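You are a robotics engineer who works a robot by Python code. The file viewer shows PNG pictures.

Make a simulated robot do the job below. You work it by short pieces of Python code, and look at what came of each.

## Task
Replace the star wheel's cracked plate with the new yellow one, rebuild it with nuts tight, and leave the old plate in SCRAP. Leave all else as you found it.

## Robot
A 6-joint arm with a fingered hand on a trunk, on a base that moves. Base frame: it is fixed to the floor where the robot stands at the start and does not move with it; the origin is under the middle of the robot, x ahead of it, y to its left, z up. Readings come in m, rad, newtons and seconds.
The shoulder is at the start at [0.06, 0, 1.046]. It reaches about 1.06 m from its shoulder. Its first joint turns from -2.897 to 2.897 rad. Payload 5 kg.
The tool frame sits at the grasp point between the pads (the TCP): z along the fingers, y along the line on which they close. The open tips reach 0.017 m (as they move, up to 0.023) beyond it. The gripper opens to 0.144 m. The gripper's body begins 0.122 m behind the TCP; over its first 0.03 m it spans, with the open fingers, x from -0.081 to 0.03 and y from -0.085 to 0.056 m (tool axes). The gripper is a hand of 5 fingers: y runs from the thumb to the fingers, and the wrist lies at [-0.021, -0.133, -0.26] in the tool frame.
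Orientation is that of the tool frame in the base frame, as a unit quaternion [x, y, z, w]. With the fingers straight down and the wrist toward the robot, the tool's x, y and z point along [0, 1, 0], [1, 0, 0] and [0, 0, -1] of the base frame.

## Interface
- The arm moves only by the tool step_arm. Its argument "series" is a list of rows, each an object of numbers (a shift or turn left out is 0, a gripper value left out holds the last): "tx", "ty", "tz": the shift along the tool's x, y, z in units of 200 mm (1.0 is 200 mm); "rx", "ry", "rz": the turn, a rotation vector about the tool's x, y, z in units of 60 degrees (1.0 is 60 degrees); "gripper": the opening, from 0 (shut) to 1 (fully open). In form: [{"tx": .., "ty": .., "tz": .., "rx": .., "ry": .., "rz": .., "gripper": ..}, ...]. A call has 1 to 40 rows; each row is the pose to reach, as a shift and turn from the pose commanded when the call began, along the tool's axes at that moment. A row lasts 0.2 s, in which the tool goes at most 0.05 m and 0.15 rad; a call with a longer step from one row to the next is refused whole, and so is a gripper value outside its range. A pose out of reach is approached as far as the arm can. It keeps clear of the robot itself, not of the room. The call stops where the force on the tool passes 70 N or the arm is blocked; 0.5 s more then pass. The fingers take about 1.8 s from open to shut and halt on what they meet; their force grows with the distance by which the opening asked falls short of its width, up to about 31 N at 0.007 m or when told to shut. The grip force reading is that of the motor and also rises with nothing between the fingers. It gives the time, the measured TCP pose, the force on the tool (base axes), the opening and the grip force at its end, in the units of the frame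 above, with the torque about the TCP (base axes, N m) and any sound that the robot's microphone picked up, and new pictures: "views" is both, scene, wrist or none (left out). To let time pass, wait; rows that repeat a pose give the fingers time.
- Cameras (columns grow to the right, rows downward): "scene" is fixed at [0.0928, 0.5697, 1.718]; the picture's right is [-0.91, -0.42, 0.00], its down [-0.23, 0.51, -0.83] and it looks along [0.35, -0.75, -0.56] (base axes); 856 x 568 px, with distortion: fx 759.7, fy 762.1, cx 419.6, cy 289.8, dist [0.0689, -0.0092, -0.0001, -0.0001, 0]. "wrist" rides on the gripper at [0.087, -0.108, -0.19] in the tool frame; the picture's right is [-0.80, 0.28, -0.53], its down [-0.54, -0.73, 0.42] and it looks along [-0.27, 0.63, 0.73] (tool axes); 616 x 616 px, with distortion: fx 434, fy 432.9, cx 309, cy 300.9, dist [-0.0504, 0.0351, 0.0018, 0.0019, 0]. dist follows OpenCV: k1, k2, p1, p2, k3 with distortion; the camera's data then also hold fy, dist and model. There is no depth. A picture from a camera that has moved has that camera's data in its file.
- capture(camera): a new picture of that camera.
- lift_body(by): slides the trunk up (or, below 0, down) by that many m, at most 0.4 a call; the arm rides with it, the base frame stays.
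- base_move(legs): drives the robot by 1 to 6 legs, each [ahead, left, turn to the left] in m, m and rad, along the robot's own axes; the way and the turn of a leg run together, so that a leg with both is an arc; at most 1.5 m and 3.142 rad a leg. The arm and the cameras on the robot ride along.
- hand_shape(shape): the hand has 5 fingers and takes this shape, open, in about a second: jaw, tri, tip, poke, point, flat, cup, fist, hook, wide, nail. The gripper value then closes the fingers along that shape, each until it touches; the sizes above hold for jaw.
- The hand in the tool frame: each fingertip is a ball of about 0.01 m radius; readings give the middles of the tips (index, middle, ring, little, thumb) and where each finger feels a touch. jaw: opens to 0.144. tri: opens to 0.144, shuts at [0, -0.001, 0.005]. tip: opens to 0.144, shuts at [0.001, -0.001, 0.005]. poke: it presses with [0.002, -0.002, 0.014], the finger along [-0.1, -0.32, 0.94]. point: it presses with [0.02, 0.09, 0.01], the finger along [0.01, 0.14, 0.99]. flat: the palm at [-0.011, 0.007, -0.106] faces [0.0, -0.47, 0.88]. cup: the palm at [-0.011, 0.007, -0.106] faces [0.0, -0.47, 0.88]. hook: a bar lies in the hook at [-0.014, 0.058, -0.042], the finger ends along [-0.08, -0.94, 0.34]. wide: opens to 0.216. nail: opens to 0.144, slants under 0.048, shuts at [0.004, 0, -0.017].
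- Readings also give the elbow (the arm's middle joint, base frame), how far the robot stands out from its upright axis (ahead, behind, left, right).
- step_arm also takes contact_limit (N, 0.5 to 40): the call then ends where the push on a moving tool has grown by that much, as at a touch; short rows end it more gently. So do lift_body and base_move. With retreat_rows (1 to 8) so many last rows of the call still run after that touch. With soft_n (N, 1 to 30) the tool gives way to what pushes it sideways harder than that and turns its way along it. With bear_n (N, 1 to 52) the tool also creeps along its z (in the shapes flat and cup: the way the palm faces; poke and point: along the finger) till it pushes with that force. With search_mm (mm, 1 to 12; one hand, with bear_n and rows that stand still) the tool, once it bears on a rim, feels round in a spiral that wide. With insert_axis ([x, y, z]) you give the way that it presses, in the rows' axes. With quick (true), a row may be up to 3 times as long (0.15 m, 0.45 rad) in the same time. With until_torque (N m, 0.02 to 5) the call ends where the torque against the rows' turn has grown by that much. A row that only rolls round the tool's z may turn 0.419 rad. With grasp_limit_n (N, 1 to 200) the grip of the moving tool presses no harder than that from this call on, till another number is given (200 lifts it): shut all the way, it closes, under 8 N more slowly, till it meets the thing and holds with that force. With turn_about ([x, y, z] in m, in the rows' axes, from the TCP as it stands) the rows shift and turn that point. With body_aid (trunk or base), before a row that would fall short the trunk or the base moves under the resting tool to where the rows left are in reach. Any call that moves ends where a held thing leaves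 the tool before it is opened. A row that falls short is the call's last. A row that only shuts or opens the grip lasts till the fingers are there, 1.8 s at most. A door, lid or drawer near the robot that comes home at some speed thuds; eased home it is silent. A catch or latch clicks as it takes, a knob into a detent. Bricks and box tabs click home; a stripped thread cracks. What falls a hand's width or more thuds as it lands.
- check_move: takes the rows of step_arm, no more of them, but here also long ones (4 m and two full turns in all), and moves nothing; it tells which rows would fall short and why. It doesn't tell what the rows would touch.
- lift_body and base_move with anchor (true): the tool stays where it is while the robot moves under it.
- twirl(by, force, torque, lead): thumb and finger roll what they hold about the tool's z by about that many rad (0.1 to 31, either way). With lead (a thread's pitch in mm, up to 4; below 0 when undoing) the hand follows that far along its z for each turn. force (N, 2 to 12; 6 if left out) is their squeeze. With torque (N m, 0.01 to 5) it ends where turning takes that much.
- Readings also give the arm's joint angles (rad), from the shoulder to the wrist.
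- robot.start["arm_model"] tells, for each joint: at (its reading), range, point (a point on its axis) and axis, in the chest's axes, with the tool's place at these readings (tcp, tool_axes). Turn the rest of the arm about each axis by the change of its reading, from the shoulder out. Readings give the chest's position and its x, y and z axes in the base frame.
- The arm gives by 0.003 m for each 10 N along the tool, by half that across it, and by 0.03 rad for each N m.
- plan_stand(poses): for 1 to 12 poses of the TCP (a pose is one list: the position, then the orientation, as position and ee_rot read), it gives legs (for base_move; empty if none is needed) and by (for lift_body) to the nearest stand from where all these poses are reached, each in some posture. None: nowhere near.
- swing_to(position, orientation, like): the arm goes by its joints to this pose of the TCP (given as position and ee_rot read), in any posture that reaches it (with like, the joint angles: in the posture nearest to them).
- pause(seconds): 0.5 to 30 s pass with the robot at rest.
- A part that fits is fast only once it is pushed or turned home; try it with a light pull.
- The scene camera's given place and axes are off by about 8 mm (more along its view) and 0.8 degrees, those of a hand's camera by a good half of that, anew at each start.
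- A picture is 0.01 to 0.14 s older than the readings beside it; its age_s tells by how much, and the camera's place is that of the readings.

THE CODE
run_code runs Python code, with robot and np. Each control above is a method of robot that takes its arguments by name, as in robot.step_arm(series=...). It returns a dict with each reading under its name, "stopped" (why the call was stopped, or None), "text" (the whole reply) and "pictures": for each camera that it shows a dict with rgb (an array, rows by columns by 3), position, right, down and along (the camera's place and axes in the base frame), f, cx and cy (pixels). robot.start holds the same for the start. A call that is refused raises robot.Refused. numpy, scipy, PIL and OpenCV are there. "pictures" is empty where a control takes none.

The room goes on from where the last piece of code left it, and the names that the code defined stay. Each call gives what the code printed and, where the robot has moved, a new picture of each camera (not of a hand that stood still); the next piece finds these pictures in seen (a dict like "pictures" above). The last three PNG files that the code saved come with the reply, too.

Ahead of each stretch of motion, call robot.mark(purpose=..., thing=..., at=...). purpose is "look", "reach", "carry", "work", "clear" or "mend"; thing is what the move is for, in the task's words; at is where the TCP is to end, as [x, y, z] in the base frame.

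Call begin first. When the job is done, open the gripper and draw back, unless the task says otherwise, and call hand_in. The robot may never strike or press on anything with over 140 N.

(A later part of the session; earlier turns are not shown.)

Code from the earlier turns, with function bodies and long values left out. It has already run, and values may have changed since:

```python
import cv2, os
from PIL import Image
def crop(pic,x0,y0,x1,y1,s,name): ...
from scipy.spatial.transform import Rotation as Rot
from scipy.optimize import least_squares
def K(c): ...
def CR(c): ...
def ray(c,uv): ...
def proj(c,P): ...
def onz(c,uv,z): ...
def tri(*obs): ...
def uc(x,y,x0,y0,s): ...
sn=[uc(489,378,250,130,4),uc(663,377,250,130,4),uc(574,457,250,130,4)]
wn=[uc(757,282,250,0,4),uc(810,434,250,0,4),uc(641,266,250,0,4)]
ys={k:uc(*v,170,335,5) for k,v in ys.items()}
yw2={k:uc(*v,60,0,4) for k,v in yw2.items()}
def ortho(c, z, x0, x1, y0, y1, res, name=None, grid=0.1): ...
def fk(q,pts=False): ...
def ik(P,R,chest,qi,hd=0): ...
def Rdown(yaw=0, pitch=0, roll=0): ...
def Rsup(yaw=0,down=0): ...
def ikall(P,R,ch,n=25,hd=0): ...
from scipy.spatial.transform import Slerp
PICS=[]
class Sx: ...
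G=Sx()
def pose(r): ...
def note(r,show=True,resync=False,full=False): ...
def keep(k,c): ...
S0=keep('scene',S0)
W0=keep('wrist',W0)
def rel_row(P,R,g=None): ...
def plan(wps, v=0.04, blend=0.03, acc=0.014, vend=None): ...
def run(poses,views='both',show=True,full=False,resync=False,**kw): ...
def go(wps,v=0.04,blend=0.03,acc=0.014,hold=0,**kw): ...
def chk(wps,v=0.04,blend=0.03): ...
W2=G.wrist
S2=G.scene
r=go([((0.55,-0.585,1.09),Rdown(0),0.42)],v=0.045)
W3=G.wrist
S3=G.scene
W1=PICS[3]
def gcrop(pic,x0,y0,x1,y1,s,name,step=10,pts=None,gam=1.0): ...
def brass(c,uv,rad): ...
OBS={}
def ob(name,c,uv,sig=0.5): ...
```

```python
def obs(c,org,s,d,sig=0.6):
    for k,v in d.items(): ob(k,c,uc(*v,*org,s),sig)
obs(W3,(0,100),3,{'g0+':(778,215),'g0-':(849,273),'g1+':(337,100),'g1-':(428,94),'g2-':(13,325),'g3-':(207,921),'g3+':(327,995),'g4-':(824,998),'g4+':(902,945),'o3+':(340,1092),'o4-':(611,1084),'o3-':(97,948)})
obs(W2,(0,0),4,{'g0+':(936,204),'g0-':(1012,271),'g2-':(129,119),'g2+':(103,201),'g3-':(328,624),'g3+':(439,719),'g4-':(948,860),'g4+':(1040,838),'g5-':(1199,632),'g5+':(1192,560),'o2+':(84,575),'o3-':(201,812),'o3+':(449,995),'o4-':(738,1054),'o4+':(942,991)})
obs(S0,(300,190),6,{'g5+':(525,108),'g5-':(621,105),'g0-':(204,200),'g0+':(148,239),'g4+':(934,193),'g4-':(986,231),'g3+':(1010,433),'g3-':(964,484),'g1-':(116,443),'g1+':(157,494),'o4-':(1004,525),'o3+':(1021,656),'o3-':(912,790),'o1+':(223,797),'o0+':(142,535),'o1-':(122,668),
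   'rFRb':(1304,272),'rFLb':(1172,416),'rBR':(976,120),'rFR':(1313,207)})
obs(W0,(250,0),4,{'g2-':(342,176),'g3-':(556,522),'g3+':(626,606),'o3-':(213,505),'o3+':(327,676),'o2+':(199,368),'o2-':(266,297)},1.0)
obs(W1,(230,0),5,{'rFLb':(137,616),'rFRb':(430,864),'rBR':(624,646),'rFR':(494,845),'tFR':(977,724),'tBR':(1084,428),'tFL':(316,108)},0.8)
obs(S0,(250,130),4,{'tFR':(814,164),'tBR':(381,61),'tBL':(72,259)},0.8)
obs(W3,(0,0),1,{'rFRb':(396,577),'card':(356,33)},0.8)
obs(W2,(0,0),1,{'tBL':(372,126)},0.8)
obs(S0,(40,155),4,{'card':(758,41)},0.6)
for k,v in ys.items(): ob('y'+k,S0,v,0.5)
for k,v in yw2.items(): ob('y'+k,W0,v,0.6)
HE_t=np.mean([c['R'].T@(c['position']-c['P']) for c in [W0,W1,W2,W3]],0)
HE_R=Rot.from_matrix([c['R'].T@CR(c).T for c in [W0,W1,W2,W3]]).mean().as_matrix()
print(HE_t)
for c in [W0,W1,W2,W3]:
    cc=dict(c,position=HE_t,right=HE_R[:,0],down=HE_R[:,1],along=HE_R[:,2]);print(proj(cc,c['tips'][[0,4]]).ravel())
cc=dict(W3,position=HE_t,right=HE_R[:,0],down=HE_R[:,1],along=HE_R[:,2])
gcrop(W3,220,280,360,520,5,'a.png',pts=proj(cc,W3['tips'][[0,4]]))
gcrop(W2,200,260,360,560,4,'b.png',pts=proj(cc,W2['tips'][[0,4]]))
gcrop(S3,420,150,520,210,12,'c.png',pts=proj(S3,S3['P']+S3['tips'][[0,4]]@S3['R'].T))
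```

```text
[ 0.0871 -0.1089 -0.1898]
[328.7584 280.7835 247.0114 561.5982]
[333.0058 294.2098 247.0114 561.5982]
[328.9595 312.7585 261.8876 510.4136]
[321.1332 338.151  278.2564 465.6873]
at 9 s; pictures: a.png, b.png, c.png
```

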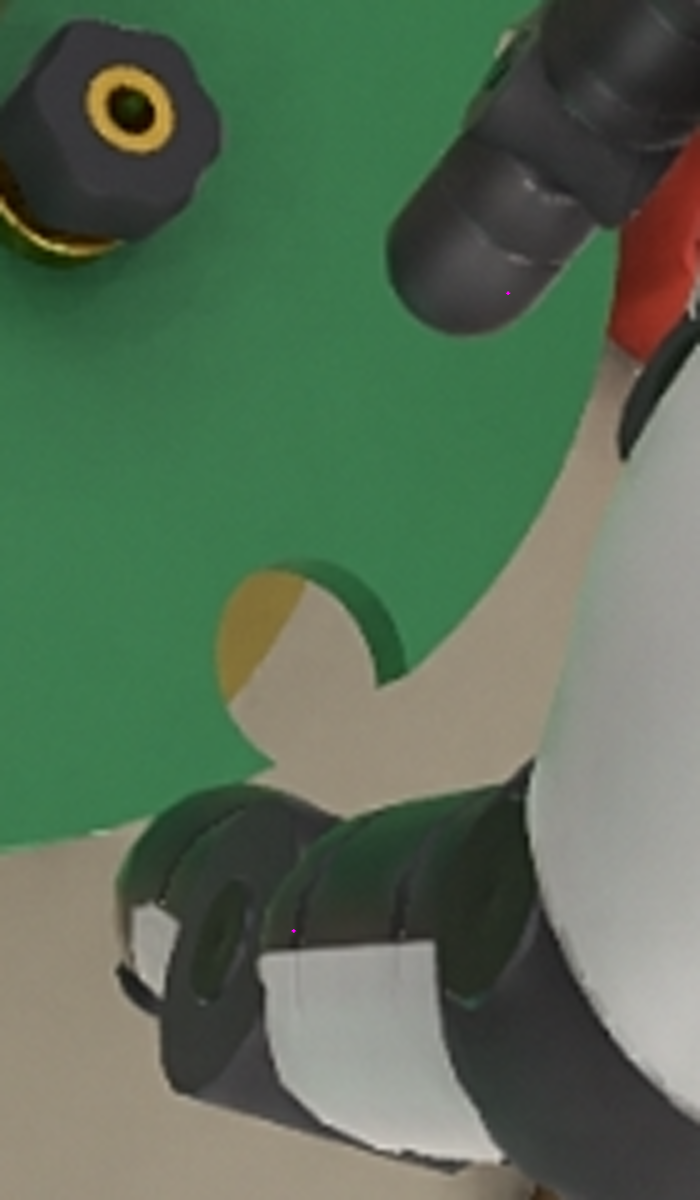

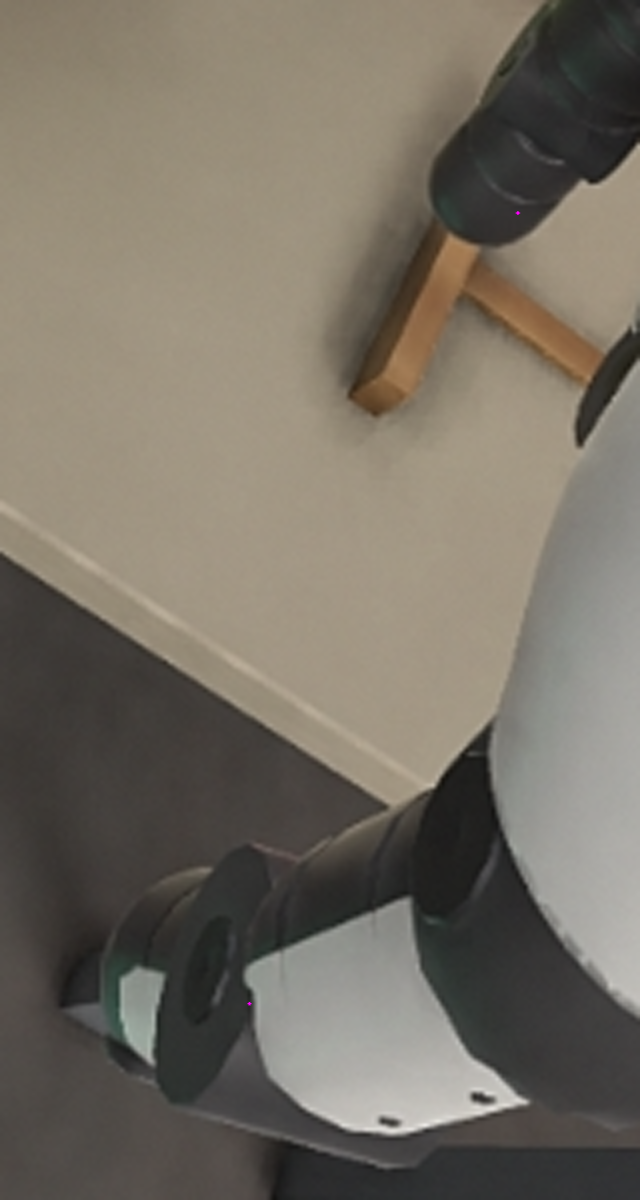

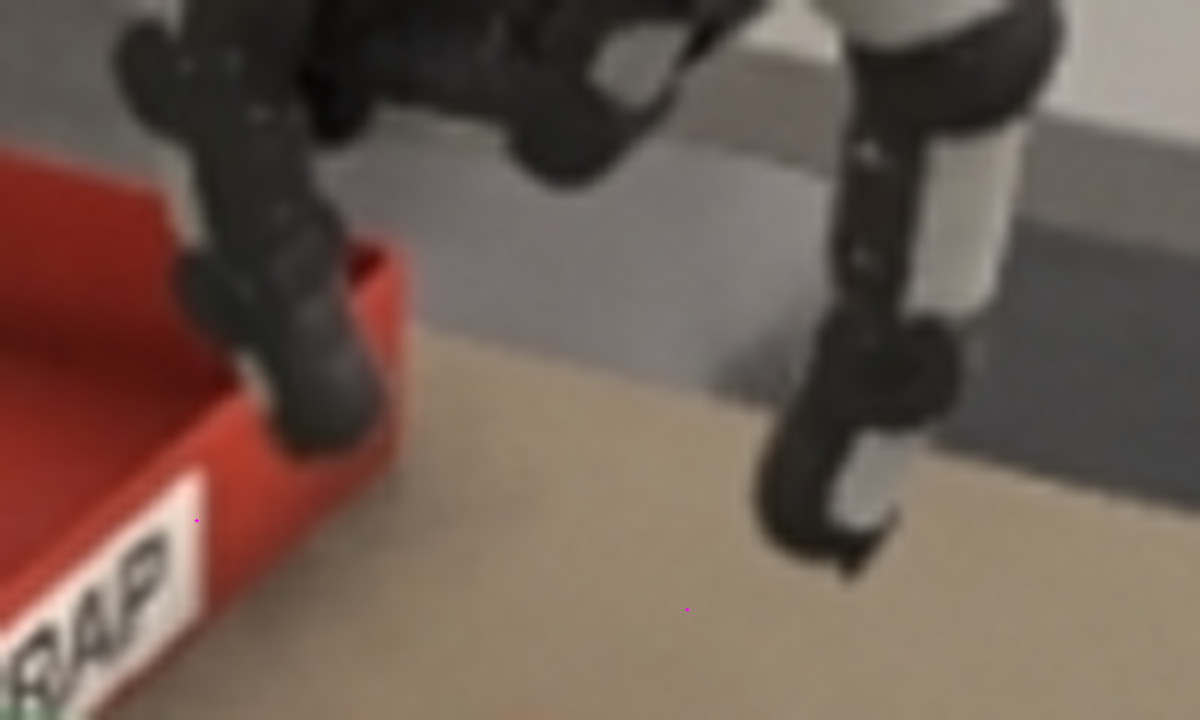

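```python
TIPOBS=[(W3,0,uc(465,257,220,280,5),1.5),(W2,0,uc(488,187,200,260,4),1.5),(W3,4,uc(222,890,220,280,5),4),(S3,0,uc(325,398,420,150,12),1.0),(S3,4,uc(820,495,420,150,12),1.0),(S2,0,(556.3,163.5),1.5),(S2,4,(623.5,175.5),1.5)]
def rv(v): return Rot.from_rotvec(v).as_matrix()
def mkcam(c,pos,Rm): return dict(c,position=pos,right=Rm[:,0],down=Rm[:,1],along=Rm[:,2])
def toolpose(c):
    # mean of the pose reading and the pose implied by the camera data
    R2=CR(c).T@HE_R.T;Rm=Rot.from_matrix([R2,c['R']]).mean().as_matrix()
    return (c['P']+c['position']-Rm@HE_t)/2,Rm
CAL=dict(s=np.zeros(6),h=np.zeros(6));DP={}
def cal(c,s=None,h=None,d=None):
    s=CAL['s'] if s is None else s;h=CAL['h'] if h is None else h
    if c['cam']=='scene': return mkcam(c,S0['position']+s[:3],rv(s[3:])@CR(S0).T)
    if 'tp' not in c: c['tp']=toolpose(c)
    P,R=c['tp'];d=DP.get(c['id'],np.zeros(6)) if d is None else d
    P=P+d[:3];R=rv(d[3:])@R
    return mkcam(c,P+R@(HE_t+h[:3]),R@rv(h[3:])@HE_R)
def toolcam(c,h=None):
    h=CAL['h'] if h is None else h
    return mkcam(c,HE_t+h[:3],rv(h[3:])@HE_R)
def pj(c,P):
    q=(np.atleast_2d(P)-c['position'])@np.array([c['right'],c['down'],c['along']]).T
    a=q[:,0]/q[:,2];b=q[:,1]/q[:,2];k1,k2,p1,p2,k3=c['dist'];r2=a*a+b*b;f=1+k1*r2+k2*r2*r2
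    return np.stack([c['f']*(a*f+2*p1*a*b+p2*(r2+2*a*a))+c['cx'],c['fy']*(b*f+p1*(r2+2*b*b)+2*p2*a*b)+c['cy']],1)
M=dict(cx=.643,cy=-.511,th=np.radians(-4),rb=.047,zn=1.023,zg=.985,Rg=.15,ag=np.radians(7),zo=.89,Ry=.15,ay=np.radians(15),nx=.674,ny=-.167,nth=np.radians(-4),zy=.861)
FREE={}
def pol(cx,cy,r,a,z): return np.array([cx+r*np.cos(a),cy+r*np.sin(a),z])
def mpoint(n,m,F):
    d60=np.pi/3
    if n in('nB','nL','nR'): return pol(m['cx'],m['cy'],m['rb'],m['th']+2*d60*['nB','nL','nR'].index(n),m['zn'])
    if n[0] in 'go' and n[-1] in '+-':
        s=1 if n[-1]=='+' else -1;k=int(n[1])
        return pol(m['cx'],m['cy'],m['Rg'],m['th']+k*d60+s*m['ag'],m['zg']) if n[0]=='g' else pol(m['cx'],m['cy'],m['Ry'],m['th']+k*d60+s*m['ay'],m['zo'])
    if n=='yc': return pol(m['nx'],m['ny'],0,0,m['zy'])
    if n[:2]=='yh': return pol(m['nx'],m['ny'],m['rb'],m['nth']+{'1':0,'2':-2,'3':2}[n[2]]*d60,m['zy'])
    if n[:2]=='yt':
        i=int(n[2:]);return pol(m['nx'],m['ny'],m['Ry'],m['nth']-(i//2+1)*d60+(1 if i%2==0 else -1)*m['ay'],m['zy'])
    return F[n]
KN={}  # known points from touch: name->(P,sigma)
def BA(verbose=True):
    for n in set(k[0] for k in OBS):
        try: mpoint(n,M,FREE)
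        except KeyError:
            o=[(cal(PICS[i]),OBS[(a,i)][0]) for a,i in OBS if a==n]
            FREE[n]=tri(*o)[0] if len(o)>1 else onz(*o[0],.85)
    fn=[n for n in FREE];mk=list(M);ids=sorted(set(i for _,i in OBS if PICS[i]['cam']=='wrist'))
    x0=np.r_[CAL['s'],CAL['h'],[M[k] for k in mk],np.ravel([FREE[n] for n in fn]),np.ravel([DP.get(i,np.zeros(6)) for i in ids])]
    def un(x):
        a=12+len(mk);b=a+3*len(fn)
        return x[:6],x[6:12],dict(zip(mk,x[12:a])),dict(zip(fn,x[a:b].reshape(-1,3))),dict(zip(ids,x[b:].reshape(-1,6)))
    byid={}
    for (n,i),(uv,sg) in OBS.items(): byid.setdefault(i,[]).append((n,uv,sg))
    def f(x,det=False):
        s,h,m,F,D=un(x);r=[s[:3]/.008,s[3:]/.012,h[:3]/.004,h[3:]/.007];out=[]
        for i in ids: r+= [D[i][:3]/.0008,D[i][3:]/.002]
        for i,l in byid.items():
            c=cal(PICS[i],s,h,D.get(i));e=pj(c,np.array([mpoint(n,m,F) for n,_,_ in l]))-np.array([u for _,u,_ in l])
            r.append((e/np.array([[g] for _,_,g in l])).ravel());out+=[(n,i,np.round(ee,1)) for (n,_,g),ee in zip(l,e) if np.abs(ee).max()>2.5*g]
        for c,j,uv,sg in TIPOBS:
            e=(pj(toolcam(c,h),c['tips'][j]) if c['cam']=='wrist' else pj(cal(c,s,h),c['P']+c['R']@c['tips'][j]))[0]-uv
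            r.append(e/sg);out.append(('tip',c['id'],j,np.round(e,1)))
        for n,(P,sg) in KN.items(): r.append((mpoint(n,m,F)-P)/sg)
        for n in fn: r.append((F[n]-FREE[n])/.3)
        return out if det else np.concatenate(r)
    so=least_squares(f,x0,loss='soft_l1',f_scale=2,x_scale=.01)
    s,h,m,F,D=un(so.x);CAL['s'],CAL['h']=s,h;M.update(m);FREE.update(F);DP.update(D)
    sd=np.sqrt(np.diag(np.linalg.inv(so.jac.T@so.jac)))
    if verbose:
        print('cost',so.cost,len(so.fun));print('scene',s,sd[:6]);print('hand',h,sd[6:12])
        print({k:(round(m[k],4),round(sd[12+j],4)) for j,k in enumerate(mk)});print({k:v for k,v in F.items()});print(f(so.x,True))
BA()
for n in ['nB','nL','nR']: print(n,mpoint(n,M,FREE))
```

```text
cost 465.5656567392877 283
scene [-0.0007  0.004   0.0012  0.0138  0.0001  0.0119] [0.0039 0.0039 0.0032 0.0019 0.0018 0.0028]
hand [-0.0057  0.0009  0.0019  0.0036 -0.0096 -0.0024] [0.0011 0.0012 0.0015 0.0017 0.0019 0.0025]
{'cx': (np.float64(0.6696), np.float64(0.0013)), 'cy': (np.float64(-0.5176), np.float64(0.0013)), 'th': (np.float64(-0.0712), np.float64(0.0027)), 'rb': (np.float64(0.0478), np.float64(0.0002)), 'zn': (np.float64(1.0019), np.float64(0.0014)), 'zg': (np.float64(0.9695), np.float64(0.0015)), 'Rg': (np.float64(0.1496), np.float64(0.0005)), 'ag': (np.float64(0.1031), np.float64(0.0011)), 'zo': (np.float64(0.8699), np.float64(0.0016)), 'Ry': (np.float64(0.1498), np.float64(0.0005)), 'ay': (np.float64(0.2567), np.float64(0.0011)), 'nx': (np.float64(0.6944), np.float64(0.0019)), 'ny': (np.float64(-0.1595), np.float64(0.0017)), 'nth': (np.float64(-0.0672), np.float64(0.0031)), 'zy': (np.float64(0.8334), np.float64(0.0019))}
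{'tFL': array([ 0.8267, -0.748 ,  0.8448]), 'card': array([ 1.0299, -0.5133,  1.0635]), 'rFRb': array([ 0.5562, -0.9251,  0.8017]), 'rFLb': array([ 0.5654, -0.8058,  0.8013]), 'rFR': array([ 0.5571, -0.9373,  0.8234]), 'rBR': array([ 0.7056, -0.9483,  0.824 ]), 'tBR': array([ 1.1279, -1.1119,  0.8485]), 'tBL': array([ 1.1515, -0.7754,  0.8482]), 'tFR': array([ 0.7903, -1.0868,  0.8505])}
[('g3-', 1, array([-1.3,  3.3])), ('o3-', 1, array([26., 44.])), ('o3+', 1, array([37.3, 36. ])), ('o2+', 1, array([ 2.2, 33.6])), ('o2-', 1, array([-18.4,  16.5])), ('yt2', 1, array([ 1.8, -0. ])), ('g3+', 6, array([ 1.8, -0.5])), ('o4+', 6, array([0.4, 1.8])), ('g3-', 8, array([-0.1, -1.7])), ('g3+', 8, array([ 1.7, -1. ])), ('tip', 8, 0, array([0.3, 0.3])), ('tip', 6, 0, array([-0.3, -0.5])), ('tip', 8, 4, array([2.7, 1.6])), ('tip', 7, 0, array([ 0., -0.])), ('tip', 7, 4, array([-0.4, -0.7])), ('tip', 5, 0, array([0.8, 1.6])), ('tip', 5, 4, array([-0.5,  1.7]))]
nB [ 0.7173 -0.521   1.0019]
nL [ 0.6487 -0.4746  1.0019]
nR [ 0.6428 -0.5573  1.0019]
at 9 s; pictures: none, as the robot has not moved
```

```python
for n in ['o3-','o3+','o2+','o2-']: OBS.pop((n,1))
BA()
for n in ['nB','nL','nR']: print(n,mpoint(n,M,FREE))
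ortho(cal(W3),M['zn'],0.61,0.75,-0.59,-0.44,0.00015,'a.png',grid=0.01);
ortho(cal(W3),M['zg'],0.50,0.84,-0.69,-0.35,0.0003,'b.png',grid=0.05);
```

```text
cost 62.64452474450354 275
scene [-0.0012  0.0018  0.0017  0.0148 -0.      0.0126] [0.0039 0.0038 0.0032 0.0019 0.0018 0.0028]
hand [-0.0062  0.0008  0.002   0.003  -0.0079 -0.0038] [0.0011 0.0012 0.0015 0.0017 0.0018 0.0025]
{'cx': (np.float64(0.6692), np.float64(0.0013)), 'cy': (np.float64(-0.5173), np.float64(0.0013)), 'th': (np.float64(-0.069), np.float64(0.0027)), 'rb': (np.float64(0.0478), np.float64(0.0002)), 'zn': (np.float64(1.0022), np.float64(0.0014)), 'zg': (np.float64(0.9699), np.float64(0.0015)), 'Rg': (np.float64(0.1494), np.float64(0.0005)), 'ag': (np.float64(0.1032), np.float64(0.0011)), 'zo': (np.float64(0.8699), np.float64(0.0016)), 'Ry': (np.float64(0.1495), np.float64(0.0005)), 'ay': (np.float64(0.2567), np.float64(0.0011)), 'nx': (np.float64(0.6931), np.float64(0.0019)), 'ny': (np.float64(-0.1587), np.float64(0.0016)), 'nth': (np.float64(-0.0667), np.float64(0.0031)), 'zy': (np.float64(0.8353), np.float64(0.0019))}
{'tFL': array([ 0.8268, -0.7468,  0.8452]), 'card': array([ 1.0287, -0.5124,  1.064 ]), 'rFRb': array([ 0.5567, -0.9244,  0.8017]), 'rFLb': array([ 0.5653, -0.8049,  0.8017]), 'rFR': array([ 0.5572, -0.9364,  0.8235]), 'rBR': array([ 0.7055, -0.9472,  0.8242]), 'tBR': array([ 1.1271, -1.11  ,  0.8488]), 'tBL': array([ 1.1503, -0.7737,  0.8491]), 'tFR': array([ 0.7902, -1.0855,  0.8506])}
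[('g3-', 1, array([-0.9,  3.7])), ('yt2', 1, array([ 1.8, -0.1])), ('g3+', 6, array([ 1.9, -0.5])), ('o4+', 6, array([0.3, 1.8])), ('g3-', 8, array([-0.1, -1.7])), ('g3+', 8, array([ 1.7, -0.9])), ('tip', 8, 0, array([0.4, 0.4])), ('tip', 6, 0, array([-0.2, -0.4])), ('tip', 8, 4, array([2.6, 1.7])), ('tip', 7, 0, array([-0.1, -0. ])), ('tip', 7, 4, array([-0.4, -0.7])), ('tip', 5, 0, array([0.9, 1.5])), ('tip', 5, 4, array([-0.4,  1.6]))]
nB [ 0.7169 -0.5206  1.0022]
nL [ 0.6482 -0.4744  1.0022]
nR [ 0.6425 -0.557   1.0022]
at 9 s; pictures: a.png, b.png
```

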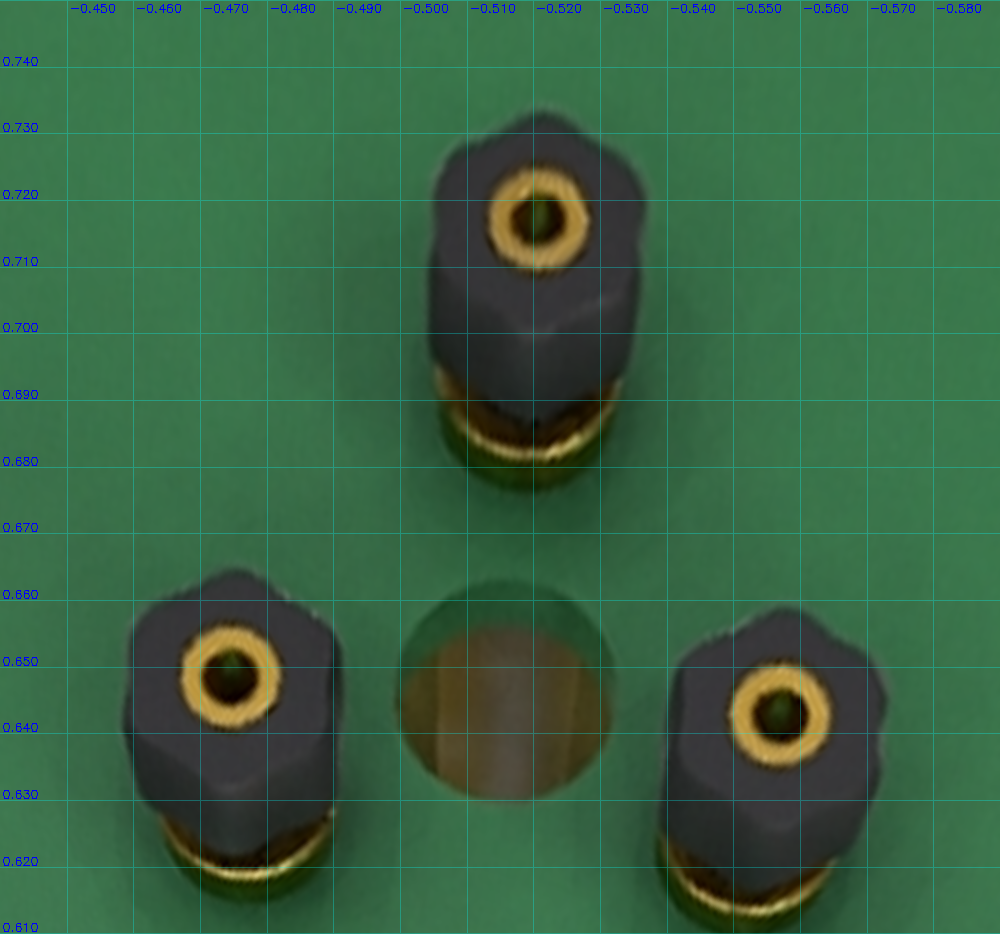

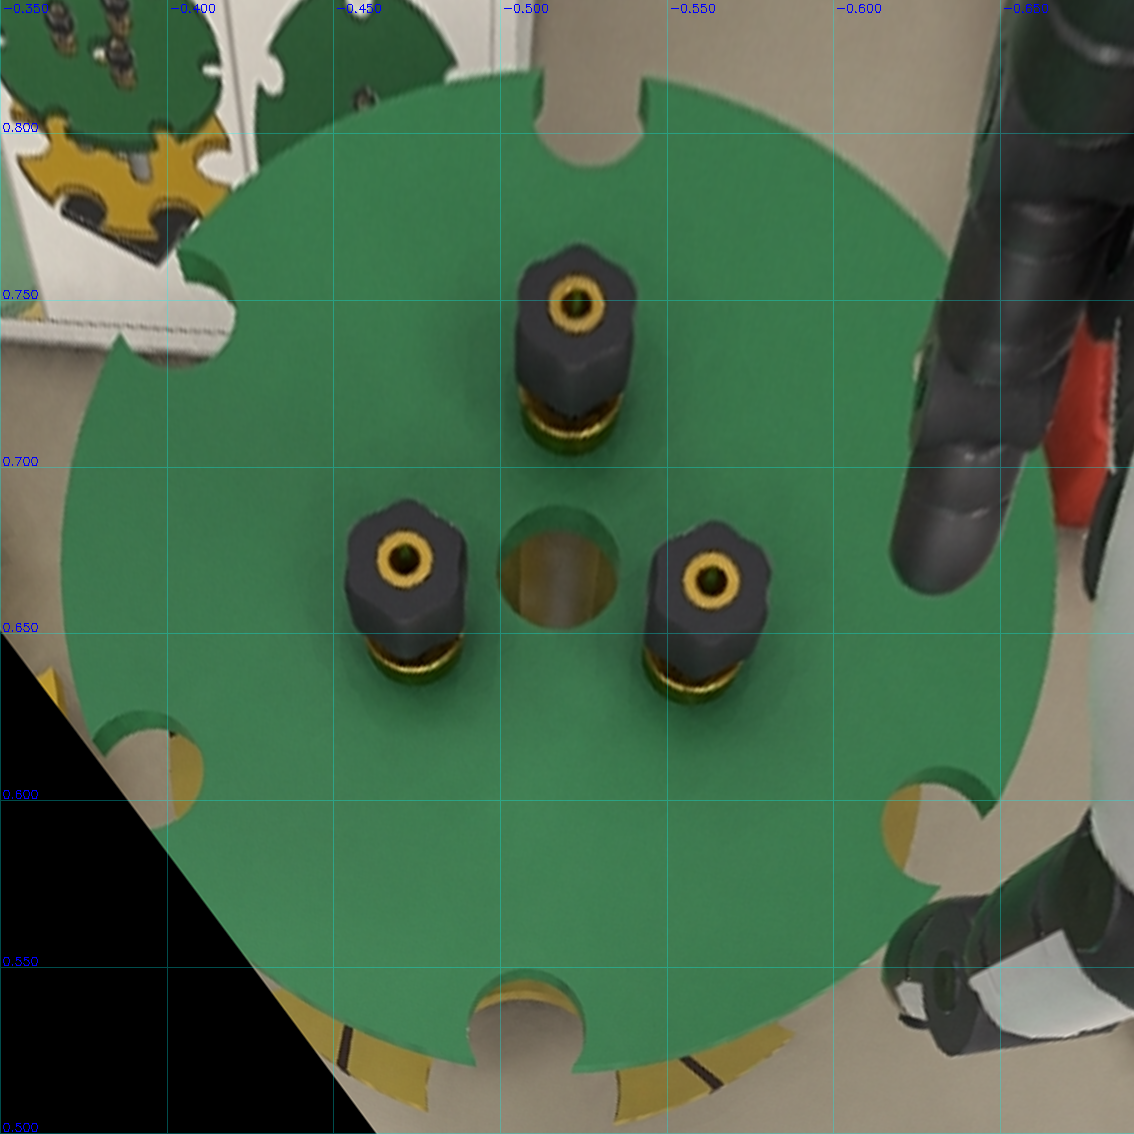

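```python
def fuse(a=0.4):
    P,R=pose(G.r);G.P=G.P+a*(P-G.P);G.R=rv(a*Rot.from_matrix(R@G.R.T).as_rotvec())@G.R
G.P=G.P+np.array([.0007,.0014,.0019]);G.R=rv([.0014,.0014,-.0035])@G.R
def stud(n,z): 
    P=mpoint(n,M,FREE).copy();P[2]=z;return P
r=go([(stud('nR',1.06),Rdown(-30),0.36),(stud('nR',1.028),Rdown(-34),0.34)],v=0.04);fuse()
W4=G.wrist;S4=G.scene;print(r['fingertips'])
pts=pj(cal(W4),[mpoint(n,M,FREE) for n in ['nB','nL','nR']]);print(pts)
gcrop(W4,100,220,400,520,4,'a.png',pts=pts)
gcrop(S4,350,150,470,270,9,'b.png',pts=pj(cal(S4),S4['P']+S4['tips'][[0,4]]@S4['R'].T))
```

```text
t12.0 P [ 0.6424 -0.5577  1.0275] dP(mm) [-0.1 -0.7 -0.5] dR(mrad) [-0.8 -2.7  9.8] F [0.5, 0.0, 0.4] T [-0.02, 0.02, -0.02] op 0.051 gf 0.1 stop None
    {"joints allow a turn about the tool's z of": [1.745, -2.269]}
[[0.0012, 0.0358, 0.0065], [-0.0117, -0.005, -0.0666], [-0.0353, -0.0099, -0.079], [-0.0514, -0.0112, -0.0881], [0.0001, -0.0359, 0.0042]]
[[196.564  275.0122]
 [116.3087 396.2629]
 [271.7024 396.6739]]
at 12 s; pictures: scene, wrist, a.png, b.png
```

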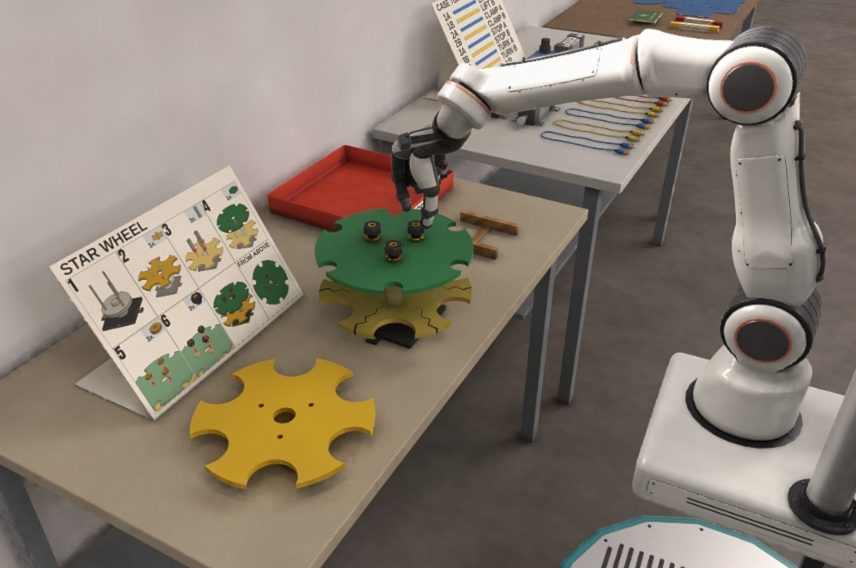

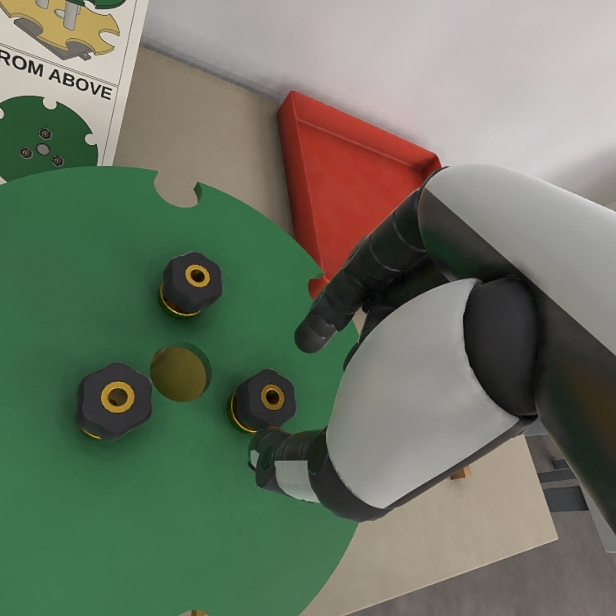

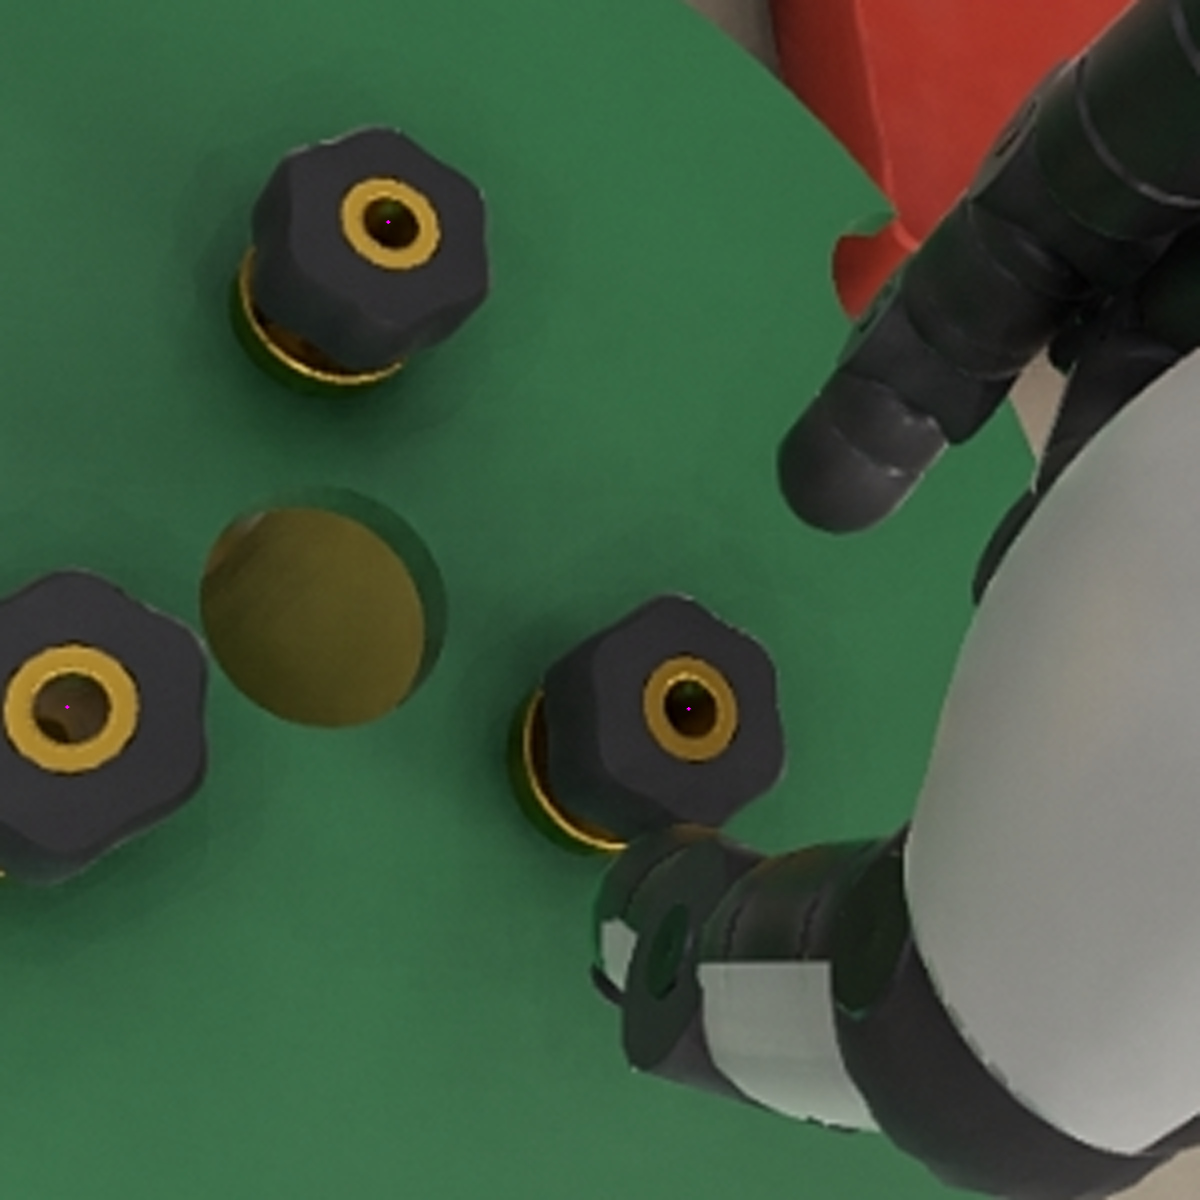

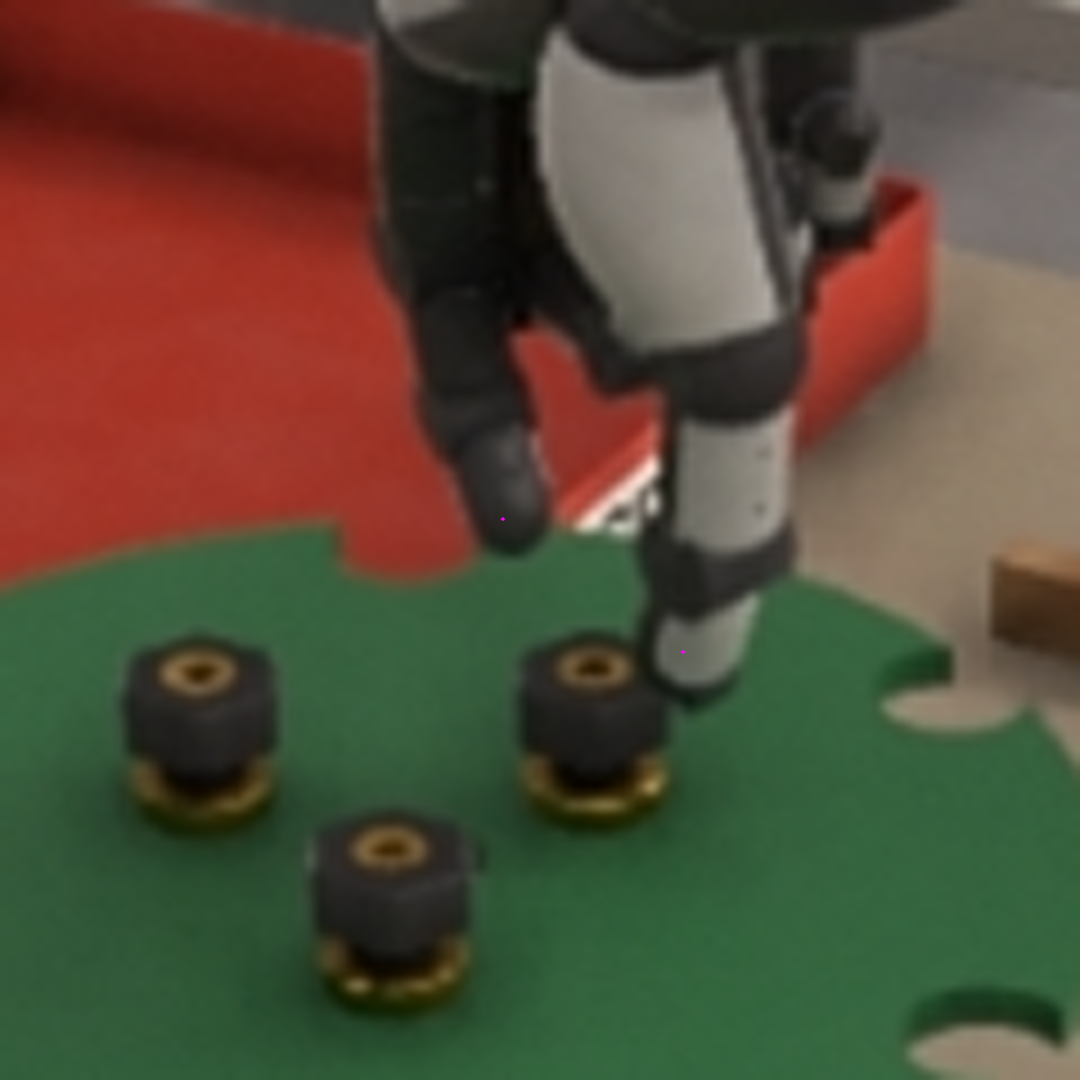

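```python
for n,uv in zip(['nB','nL','nR'],pts):
    q,e=brass(W4,uv,21 if n=='nL' else 17);print(q,e);ob(n,W4,q,0.3)
obs(W4,(0,0),1,{'tBL':(293,90.5)},0.8)
TIPOBS+=[(W4,0,uc(838,473,100,220,4),1.5),(S4,0,uc(510,512,350,150,9),1.0)]
BA()
robot.mark(purpose='reach',thing='first nut',at=list(stud('nR',0.9985)))
r=go([(stud('nR',M['zn']-0.0035),Rdown(-34))],v=0.02,contact_limit=6,views=None);fuse()
if not r['stopped']:
    r=run([(G.P,G.R,0.0)],grasp_limit_n=6,full=True)
    gcrop(G.wrist,150,270,400,520,4,'a.png')
```

```text
[197.0666 275.4263] [20.9398 25.8343]
[117.1889 396.6907] [31.4108 33.6036]
[272.0702 396.7487] [22.4869 26.2947]
cost 64.7525187122603 293
scene [-0.0008  0.0028  0.0017  0.0147 -0.0001  0.0123] [0.0037 0.0035 0.0031 0.0019 0.0018 0.0026]
hand [-0.0057  0.001   0.0018  0.0035 -0.0081 -0.0033] [0.0009 0.0011 0.0014 0.0015 0.0018 0.0022]
{'cx': (np.float64(0.6695), np.float64(0.0009)), 'cy': (np.float64(-0.5171), np.float64(0.0011)), 'th': (np.float64(-0.0691), np.float64(0.0024)), 'rb': (np.float64(0.0478), np.float64(0.0002)), 'zn': (np.float64(1.0022), np.float64(0.0012)), 'zg': (np.float64(0.9698), np.float64(0.0012)), 'Rg': (np.float64(0.1495), np.float64(0.0004)), 'ag': (np.float64(0.1032), np.float64(0.0011)), 'zo': (np.float64(0.8697), np.float64(0.0013)), 'Ry': (np.float64(0.1496), np.float64(0.0004)), 'ay': (np.float64(0.2567), np.float64(0.0011)), 'nx': (np.float64(0.6935), np.float64(0.0016)), 'ny': (np.float64(-0.1584), np.float64(0.0015)), 'nth': (np.float64(-0.067), np.float64(0.0029)), 'zy': (np.float64(0.8351), np.float64(0.0016))}
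{'tFL': array([ 0.8268, -0.7469,  0.8452]), 'card': array([ 1.0291, -0.5123,  1.0638]), 'rFRb': array([ 0.5567, -0.9243,  0.8017]), 'rFLb': array([ 0.5655, -0.8047,  0.8016]), 'rFR': array([ 0.5573, -0.9363,  0.8234]), 'rBR': array([ 0.7056, -0.9471,  0.8241]), 'tBR': array([ 1.1275, -1.1103,  0.8486]), 'tBL': array([ 1.1508, -0.7743,  0.8493]), 'tFR': array([ 0.7903, -1.0855,  0.8505])}
[('g3-', 1, array([-0.9,  3.7])), ('yt2', 1, array([ 1.8, -0.1])), ('g3+', 6, array([ 1.9, -0.5])), ('o4+', 6, array([0.3, 1.8])), ('g3-', 8, array([-0.1, -1.7])), ('g3+', 8, array([ 1.8, -0.9])), ('tip', 8, 0, array([0.7, 1. ])), ('tip', 6, 0, array([0.1, 0.2])), ('tip', 8, 4, array([3.1, 2.4])), ('tip', 7, 0, array([ 0.1, -0.1])), ('tip', 7, 4, array([-0.2, -0.7])), ('tip', 5, 0, array([1. , 1.5])), ('tip', 5, 4, array([-0.3,  1.6])), ('tip', 10, 0, array([-0.4, -1.9])), ('tip', 9, 0, array([-0.7,  0.7]))]
t13.7 P [ 0.642  -0.5567  0.9993] dP(mm) [-0.8  0.   0.6] dR(mrad) [ 0.9 -1.8 -0.9] F [-0.6, 0.9, -1.1] T [0.04, -0.02, -0.02] op 0.051 gf 0.1 stop None
    {"joints allow a turn about the tool's z of": [1.92, -0.349]}
clock: 15.4
position: [0.6424, -0.5569, 0.9991]
ee_rot: [0.883, 0.469, 0.001, 0.0]
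ft_force: [0.6, -0.6, 0.2]
mean force: [0.21, 0.19, 0.1]
wrist_torque: [-0.03, 0.03, -0.03]
opening: 0.0322
grip_force: 6.3
shape: tip
fingertips: [[-0.0002, 0.0265, 0.006], [-0.0116, -0.0056, -0.0739], [-0.0353, -0.0104, -0.0868], [-0.0511, -0.0103, -0.0939], [0.0007, -0.0269, 0.0032]]
touch: [[0.0, 0.0178, 0.006], -, -, -, [0.0008, -0.0181, 0.0033]]
joint angles: [0.086, 0.201, 0.0, 1.773, -0.698, 0.752, 0.635]
elbow: [0.1281, -0.4643, 1.3839]
joints allow a turn about the tool's z of: [1.92, -0.349]
trunk travel left (down, up): [-0.455, 0.135]
robot x, y, heading: [-0.0391, -0.4558, -0.006]
stands out: [0.745, 0.319, 0.319, 0.319]
chest position: [-0.0397, -0.4546, 1.0468]
chest axes: [[1.0, -0.0047, -0.0011], [0.0047, 1.0, -0.0002], [0.0011, 0.0002, 1.0]]
at 15 s; pictures: scene, wrist, a.png
```

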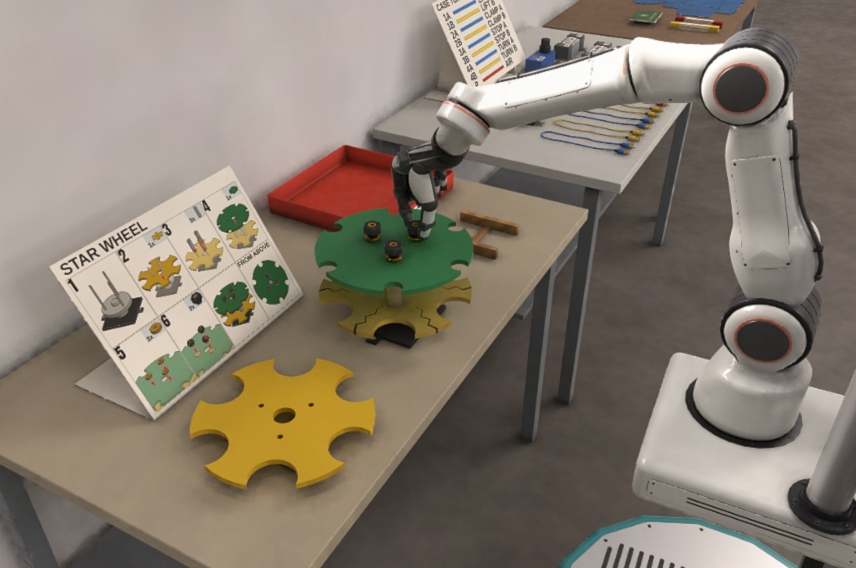

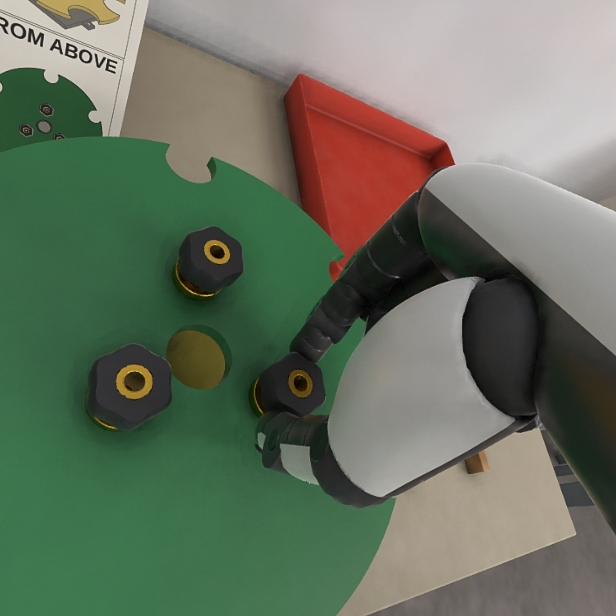

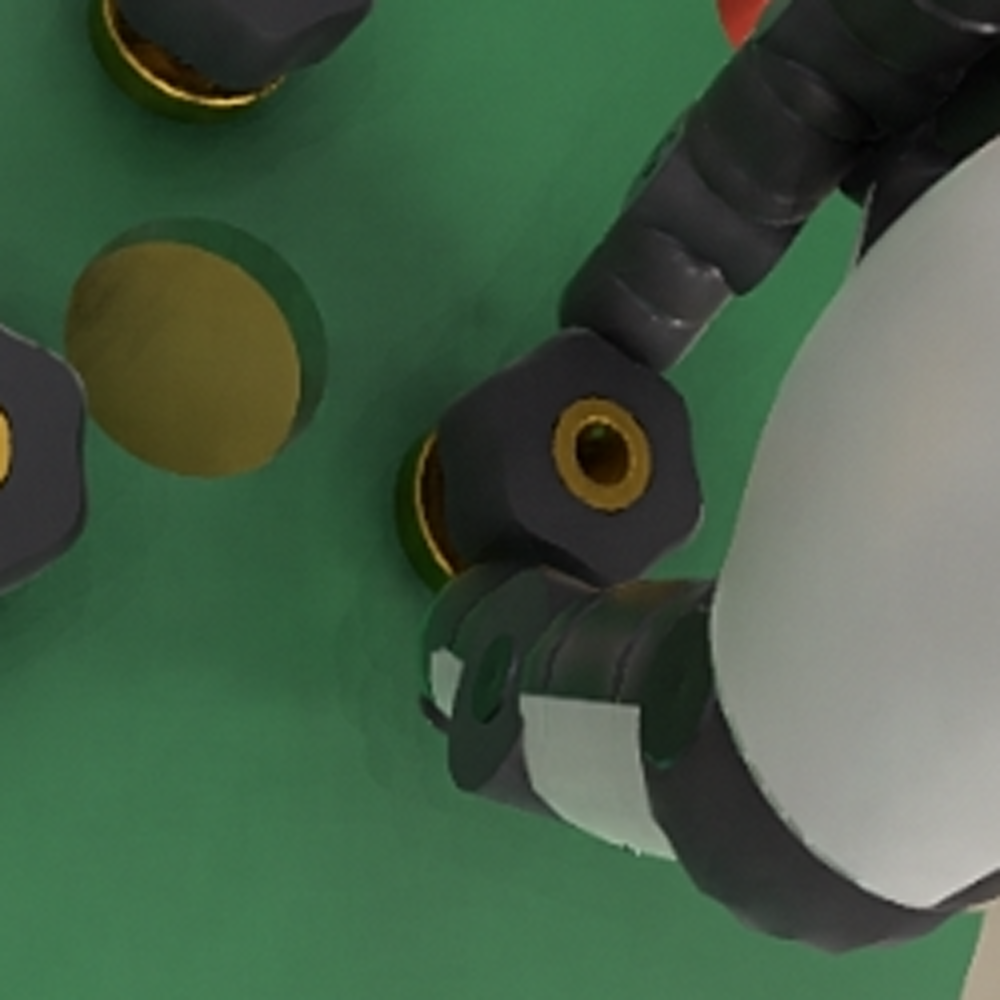

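```python
W5=G.wrist
for n in ['nB','nL','nR']:
    q,e=brass(W5,pj(cal(W5),mpoint(n,M,FREE))[0],23 if n=='nL' else 18);print(q,e,pj(cal(W5),mpoint(n,M,FREE))[0]);ob(n,W5,q,0.3)
robot.mark(purpose='work',thing='first nut',at=list(G.P+[0,0,0.002]))
r=note(robot.twirl(by=-6.28,force=10,lead=-1.25),full=True,resync=True)
def cap(k):
    r=robot.capture(camera=k);c=r['pictures'][k] if 'pictures' in r else r
    return keep(k,c)
W6=cap('wrist');gcrop(W6,150,270,400,520,4,'a.png')
```

```text
[216.5223 251.5178] [21.5602 28.1774] [216.0102 251.815 ]
[133.7708 381.2354] [34.4699 36.8568] [133.6235 381.3684]
[300.0391 383.1429] [23.1611 28.7429] [299.5889 382.9245]
clock: 85.9
position: [0.6438, -0.5586, 1.0011]
ee_rot: [0.884, 0.468, -0.007, 0.005]
ft_force: [-0.3, -0.2, -0.6]
mean force: [-0.35, 0.34, -0.26]
wrist_torque: [-0.02, -0.03, -0.01]
opening: 0.0414
grip_force: 0.0
shape: tip
fingertips: [[0.0009, 0.0317, 0.006], [-0.0124, -0.0049, -0.0666], [-0.0365, -0.0094, -0.0787], [-0.051, -0.0122, -0.0885], [0.0005, -0.0329, 0.004]]
joint angles: [0.079, 0.208, 0.0, 1.759, -0.721, 0.771, 0.634]
elbow: [0.1297, -0.4658, 1.3838]
trunk travel left (down, up): [-0.455, 0.135]
robot x, y, heading: [-0.0391, -0.4558, -0.006]
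stands out: [0.749, 0.319, 0.319, 0.319]
chest position: [-0.0398, -0.4546, 1.0468]
chest axes: [[1.0, -0.0047, -0.0011], [0.0047, 1.0, -0.0002], [0.0011, 0.0002, 1.0]]
fingers rolled: -6.283
strokes: 6
at 86 s; pictures: scene, wrist, a.png
```

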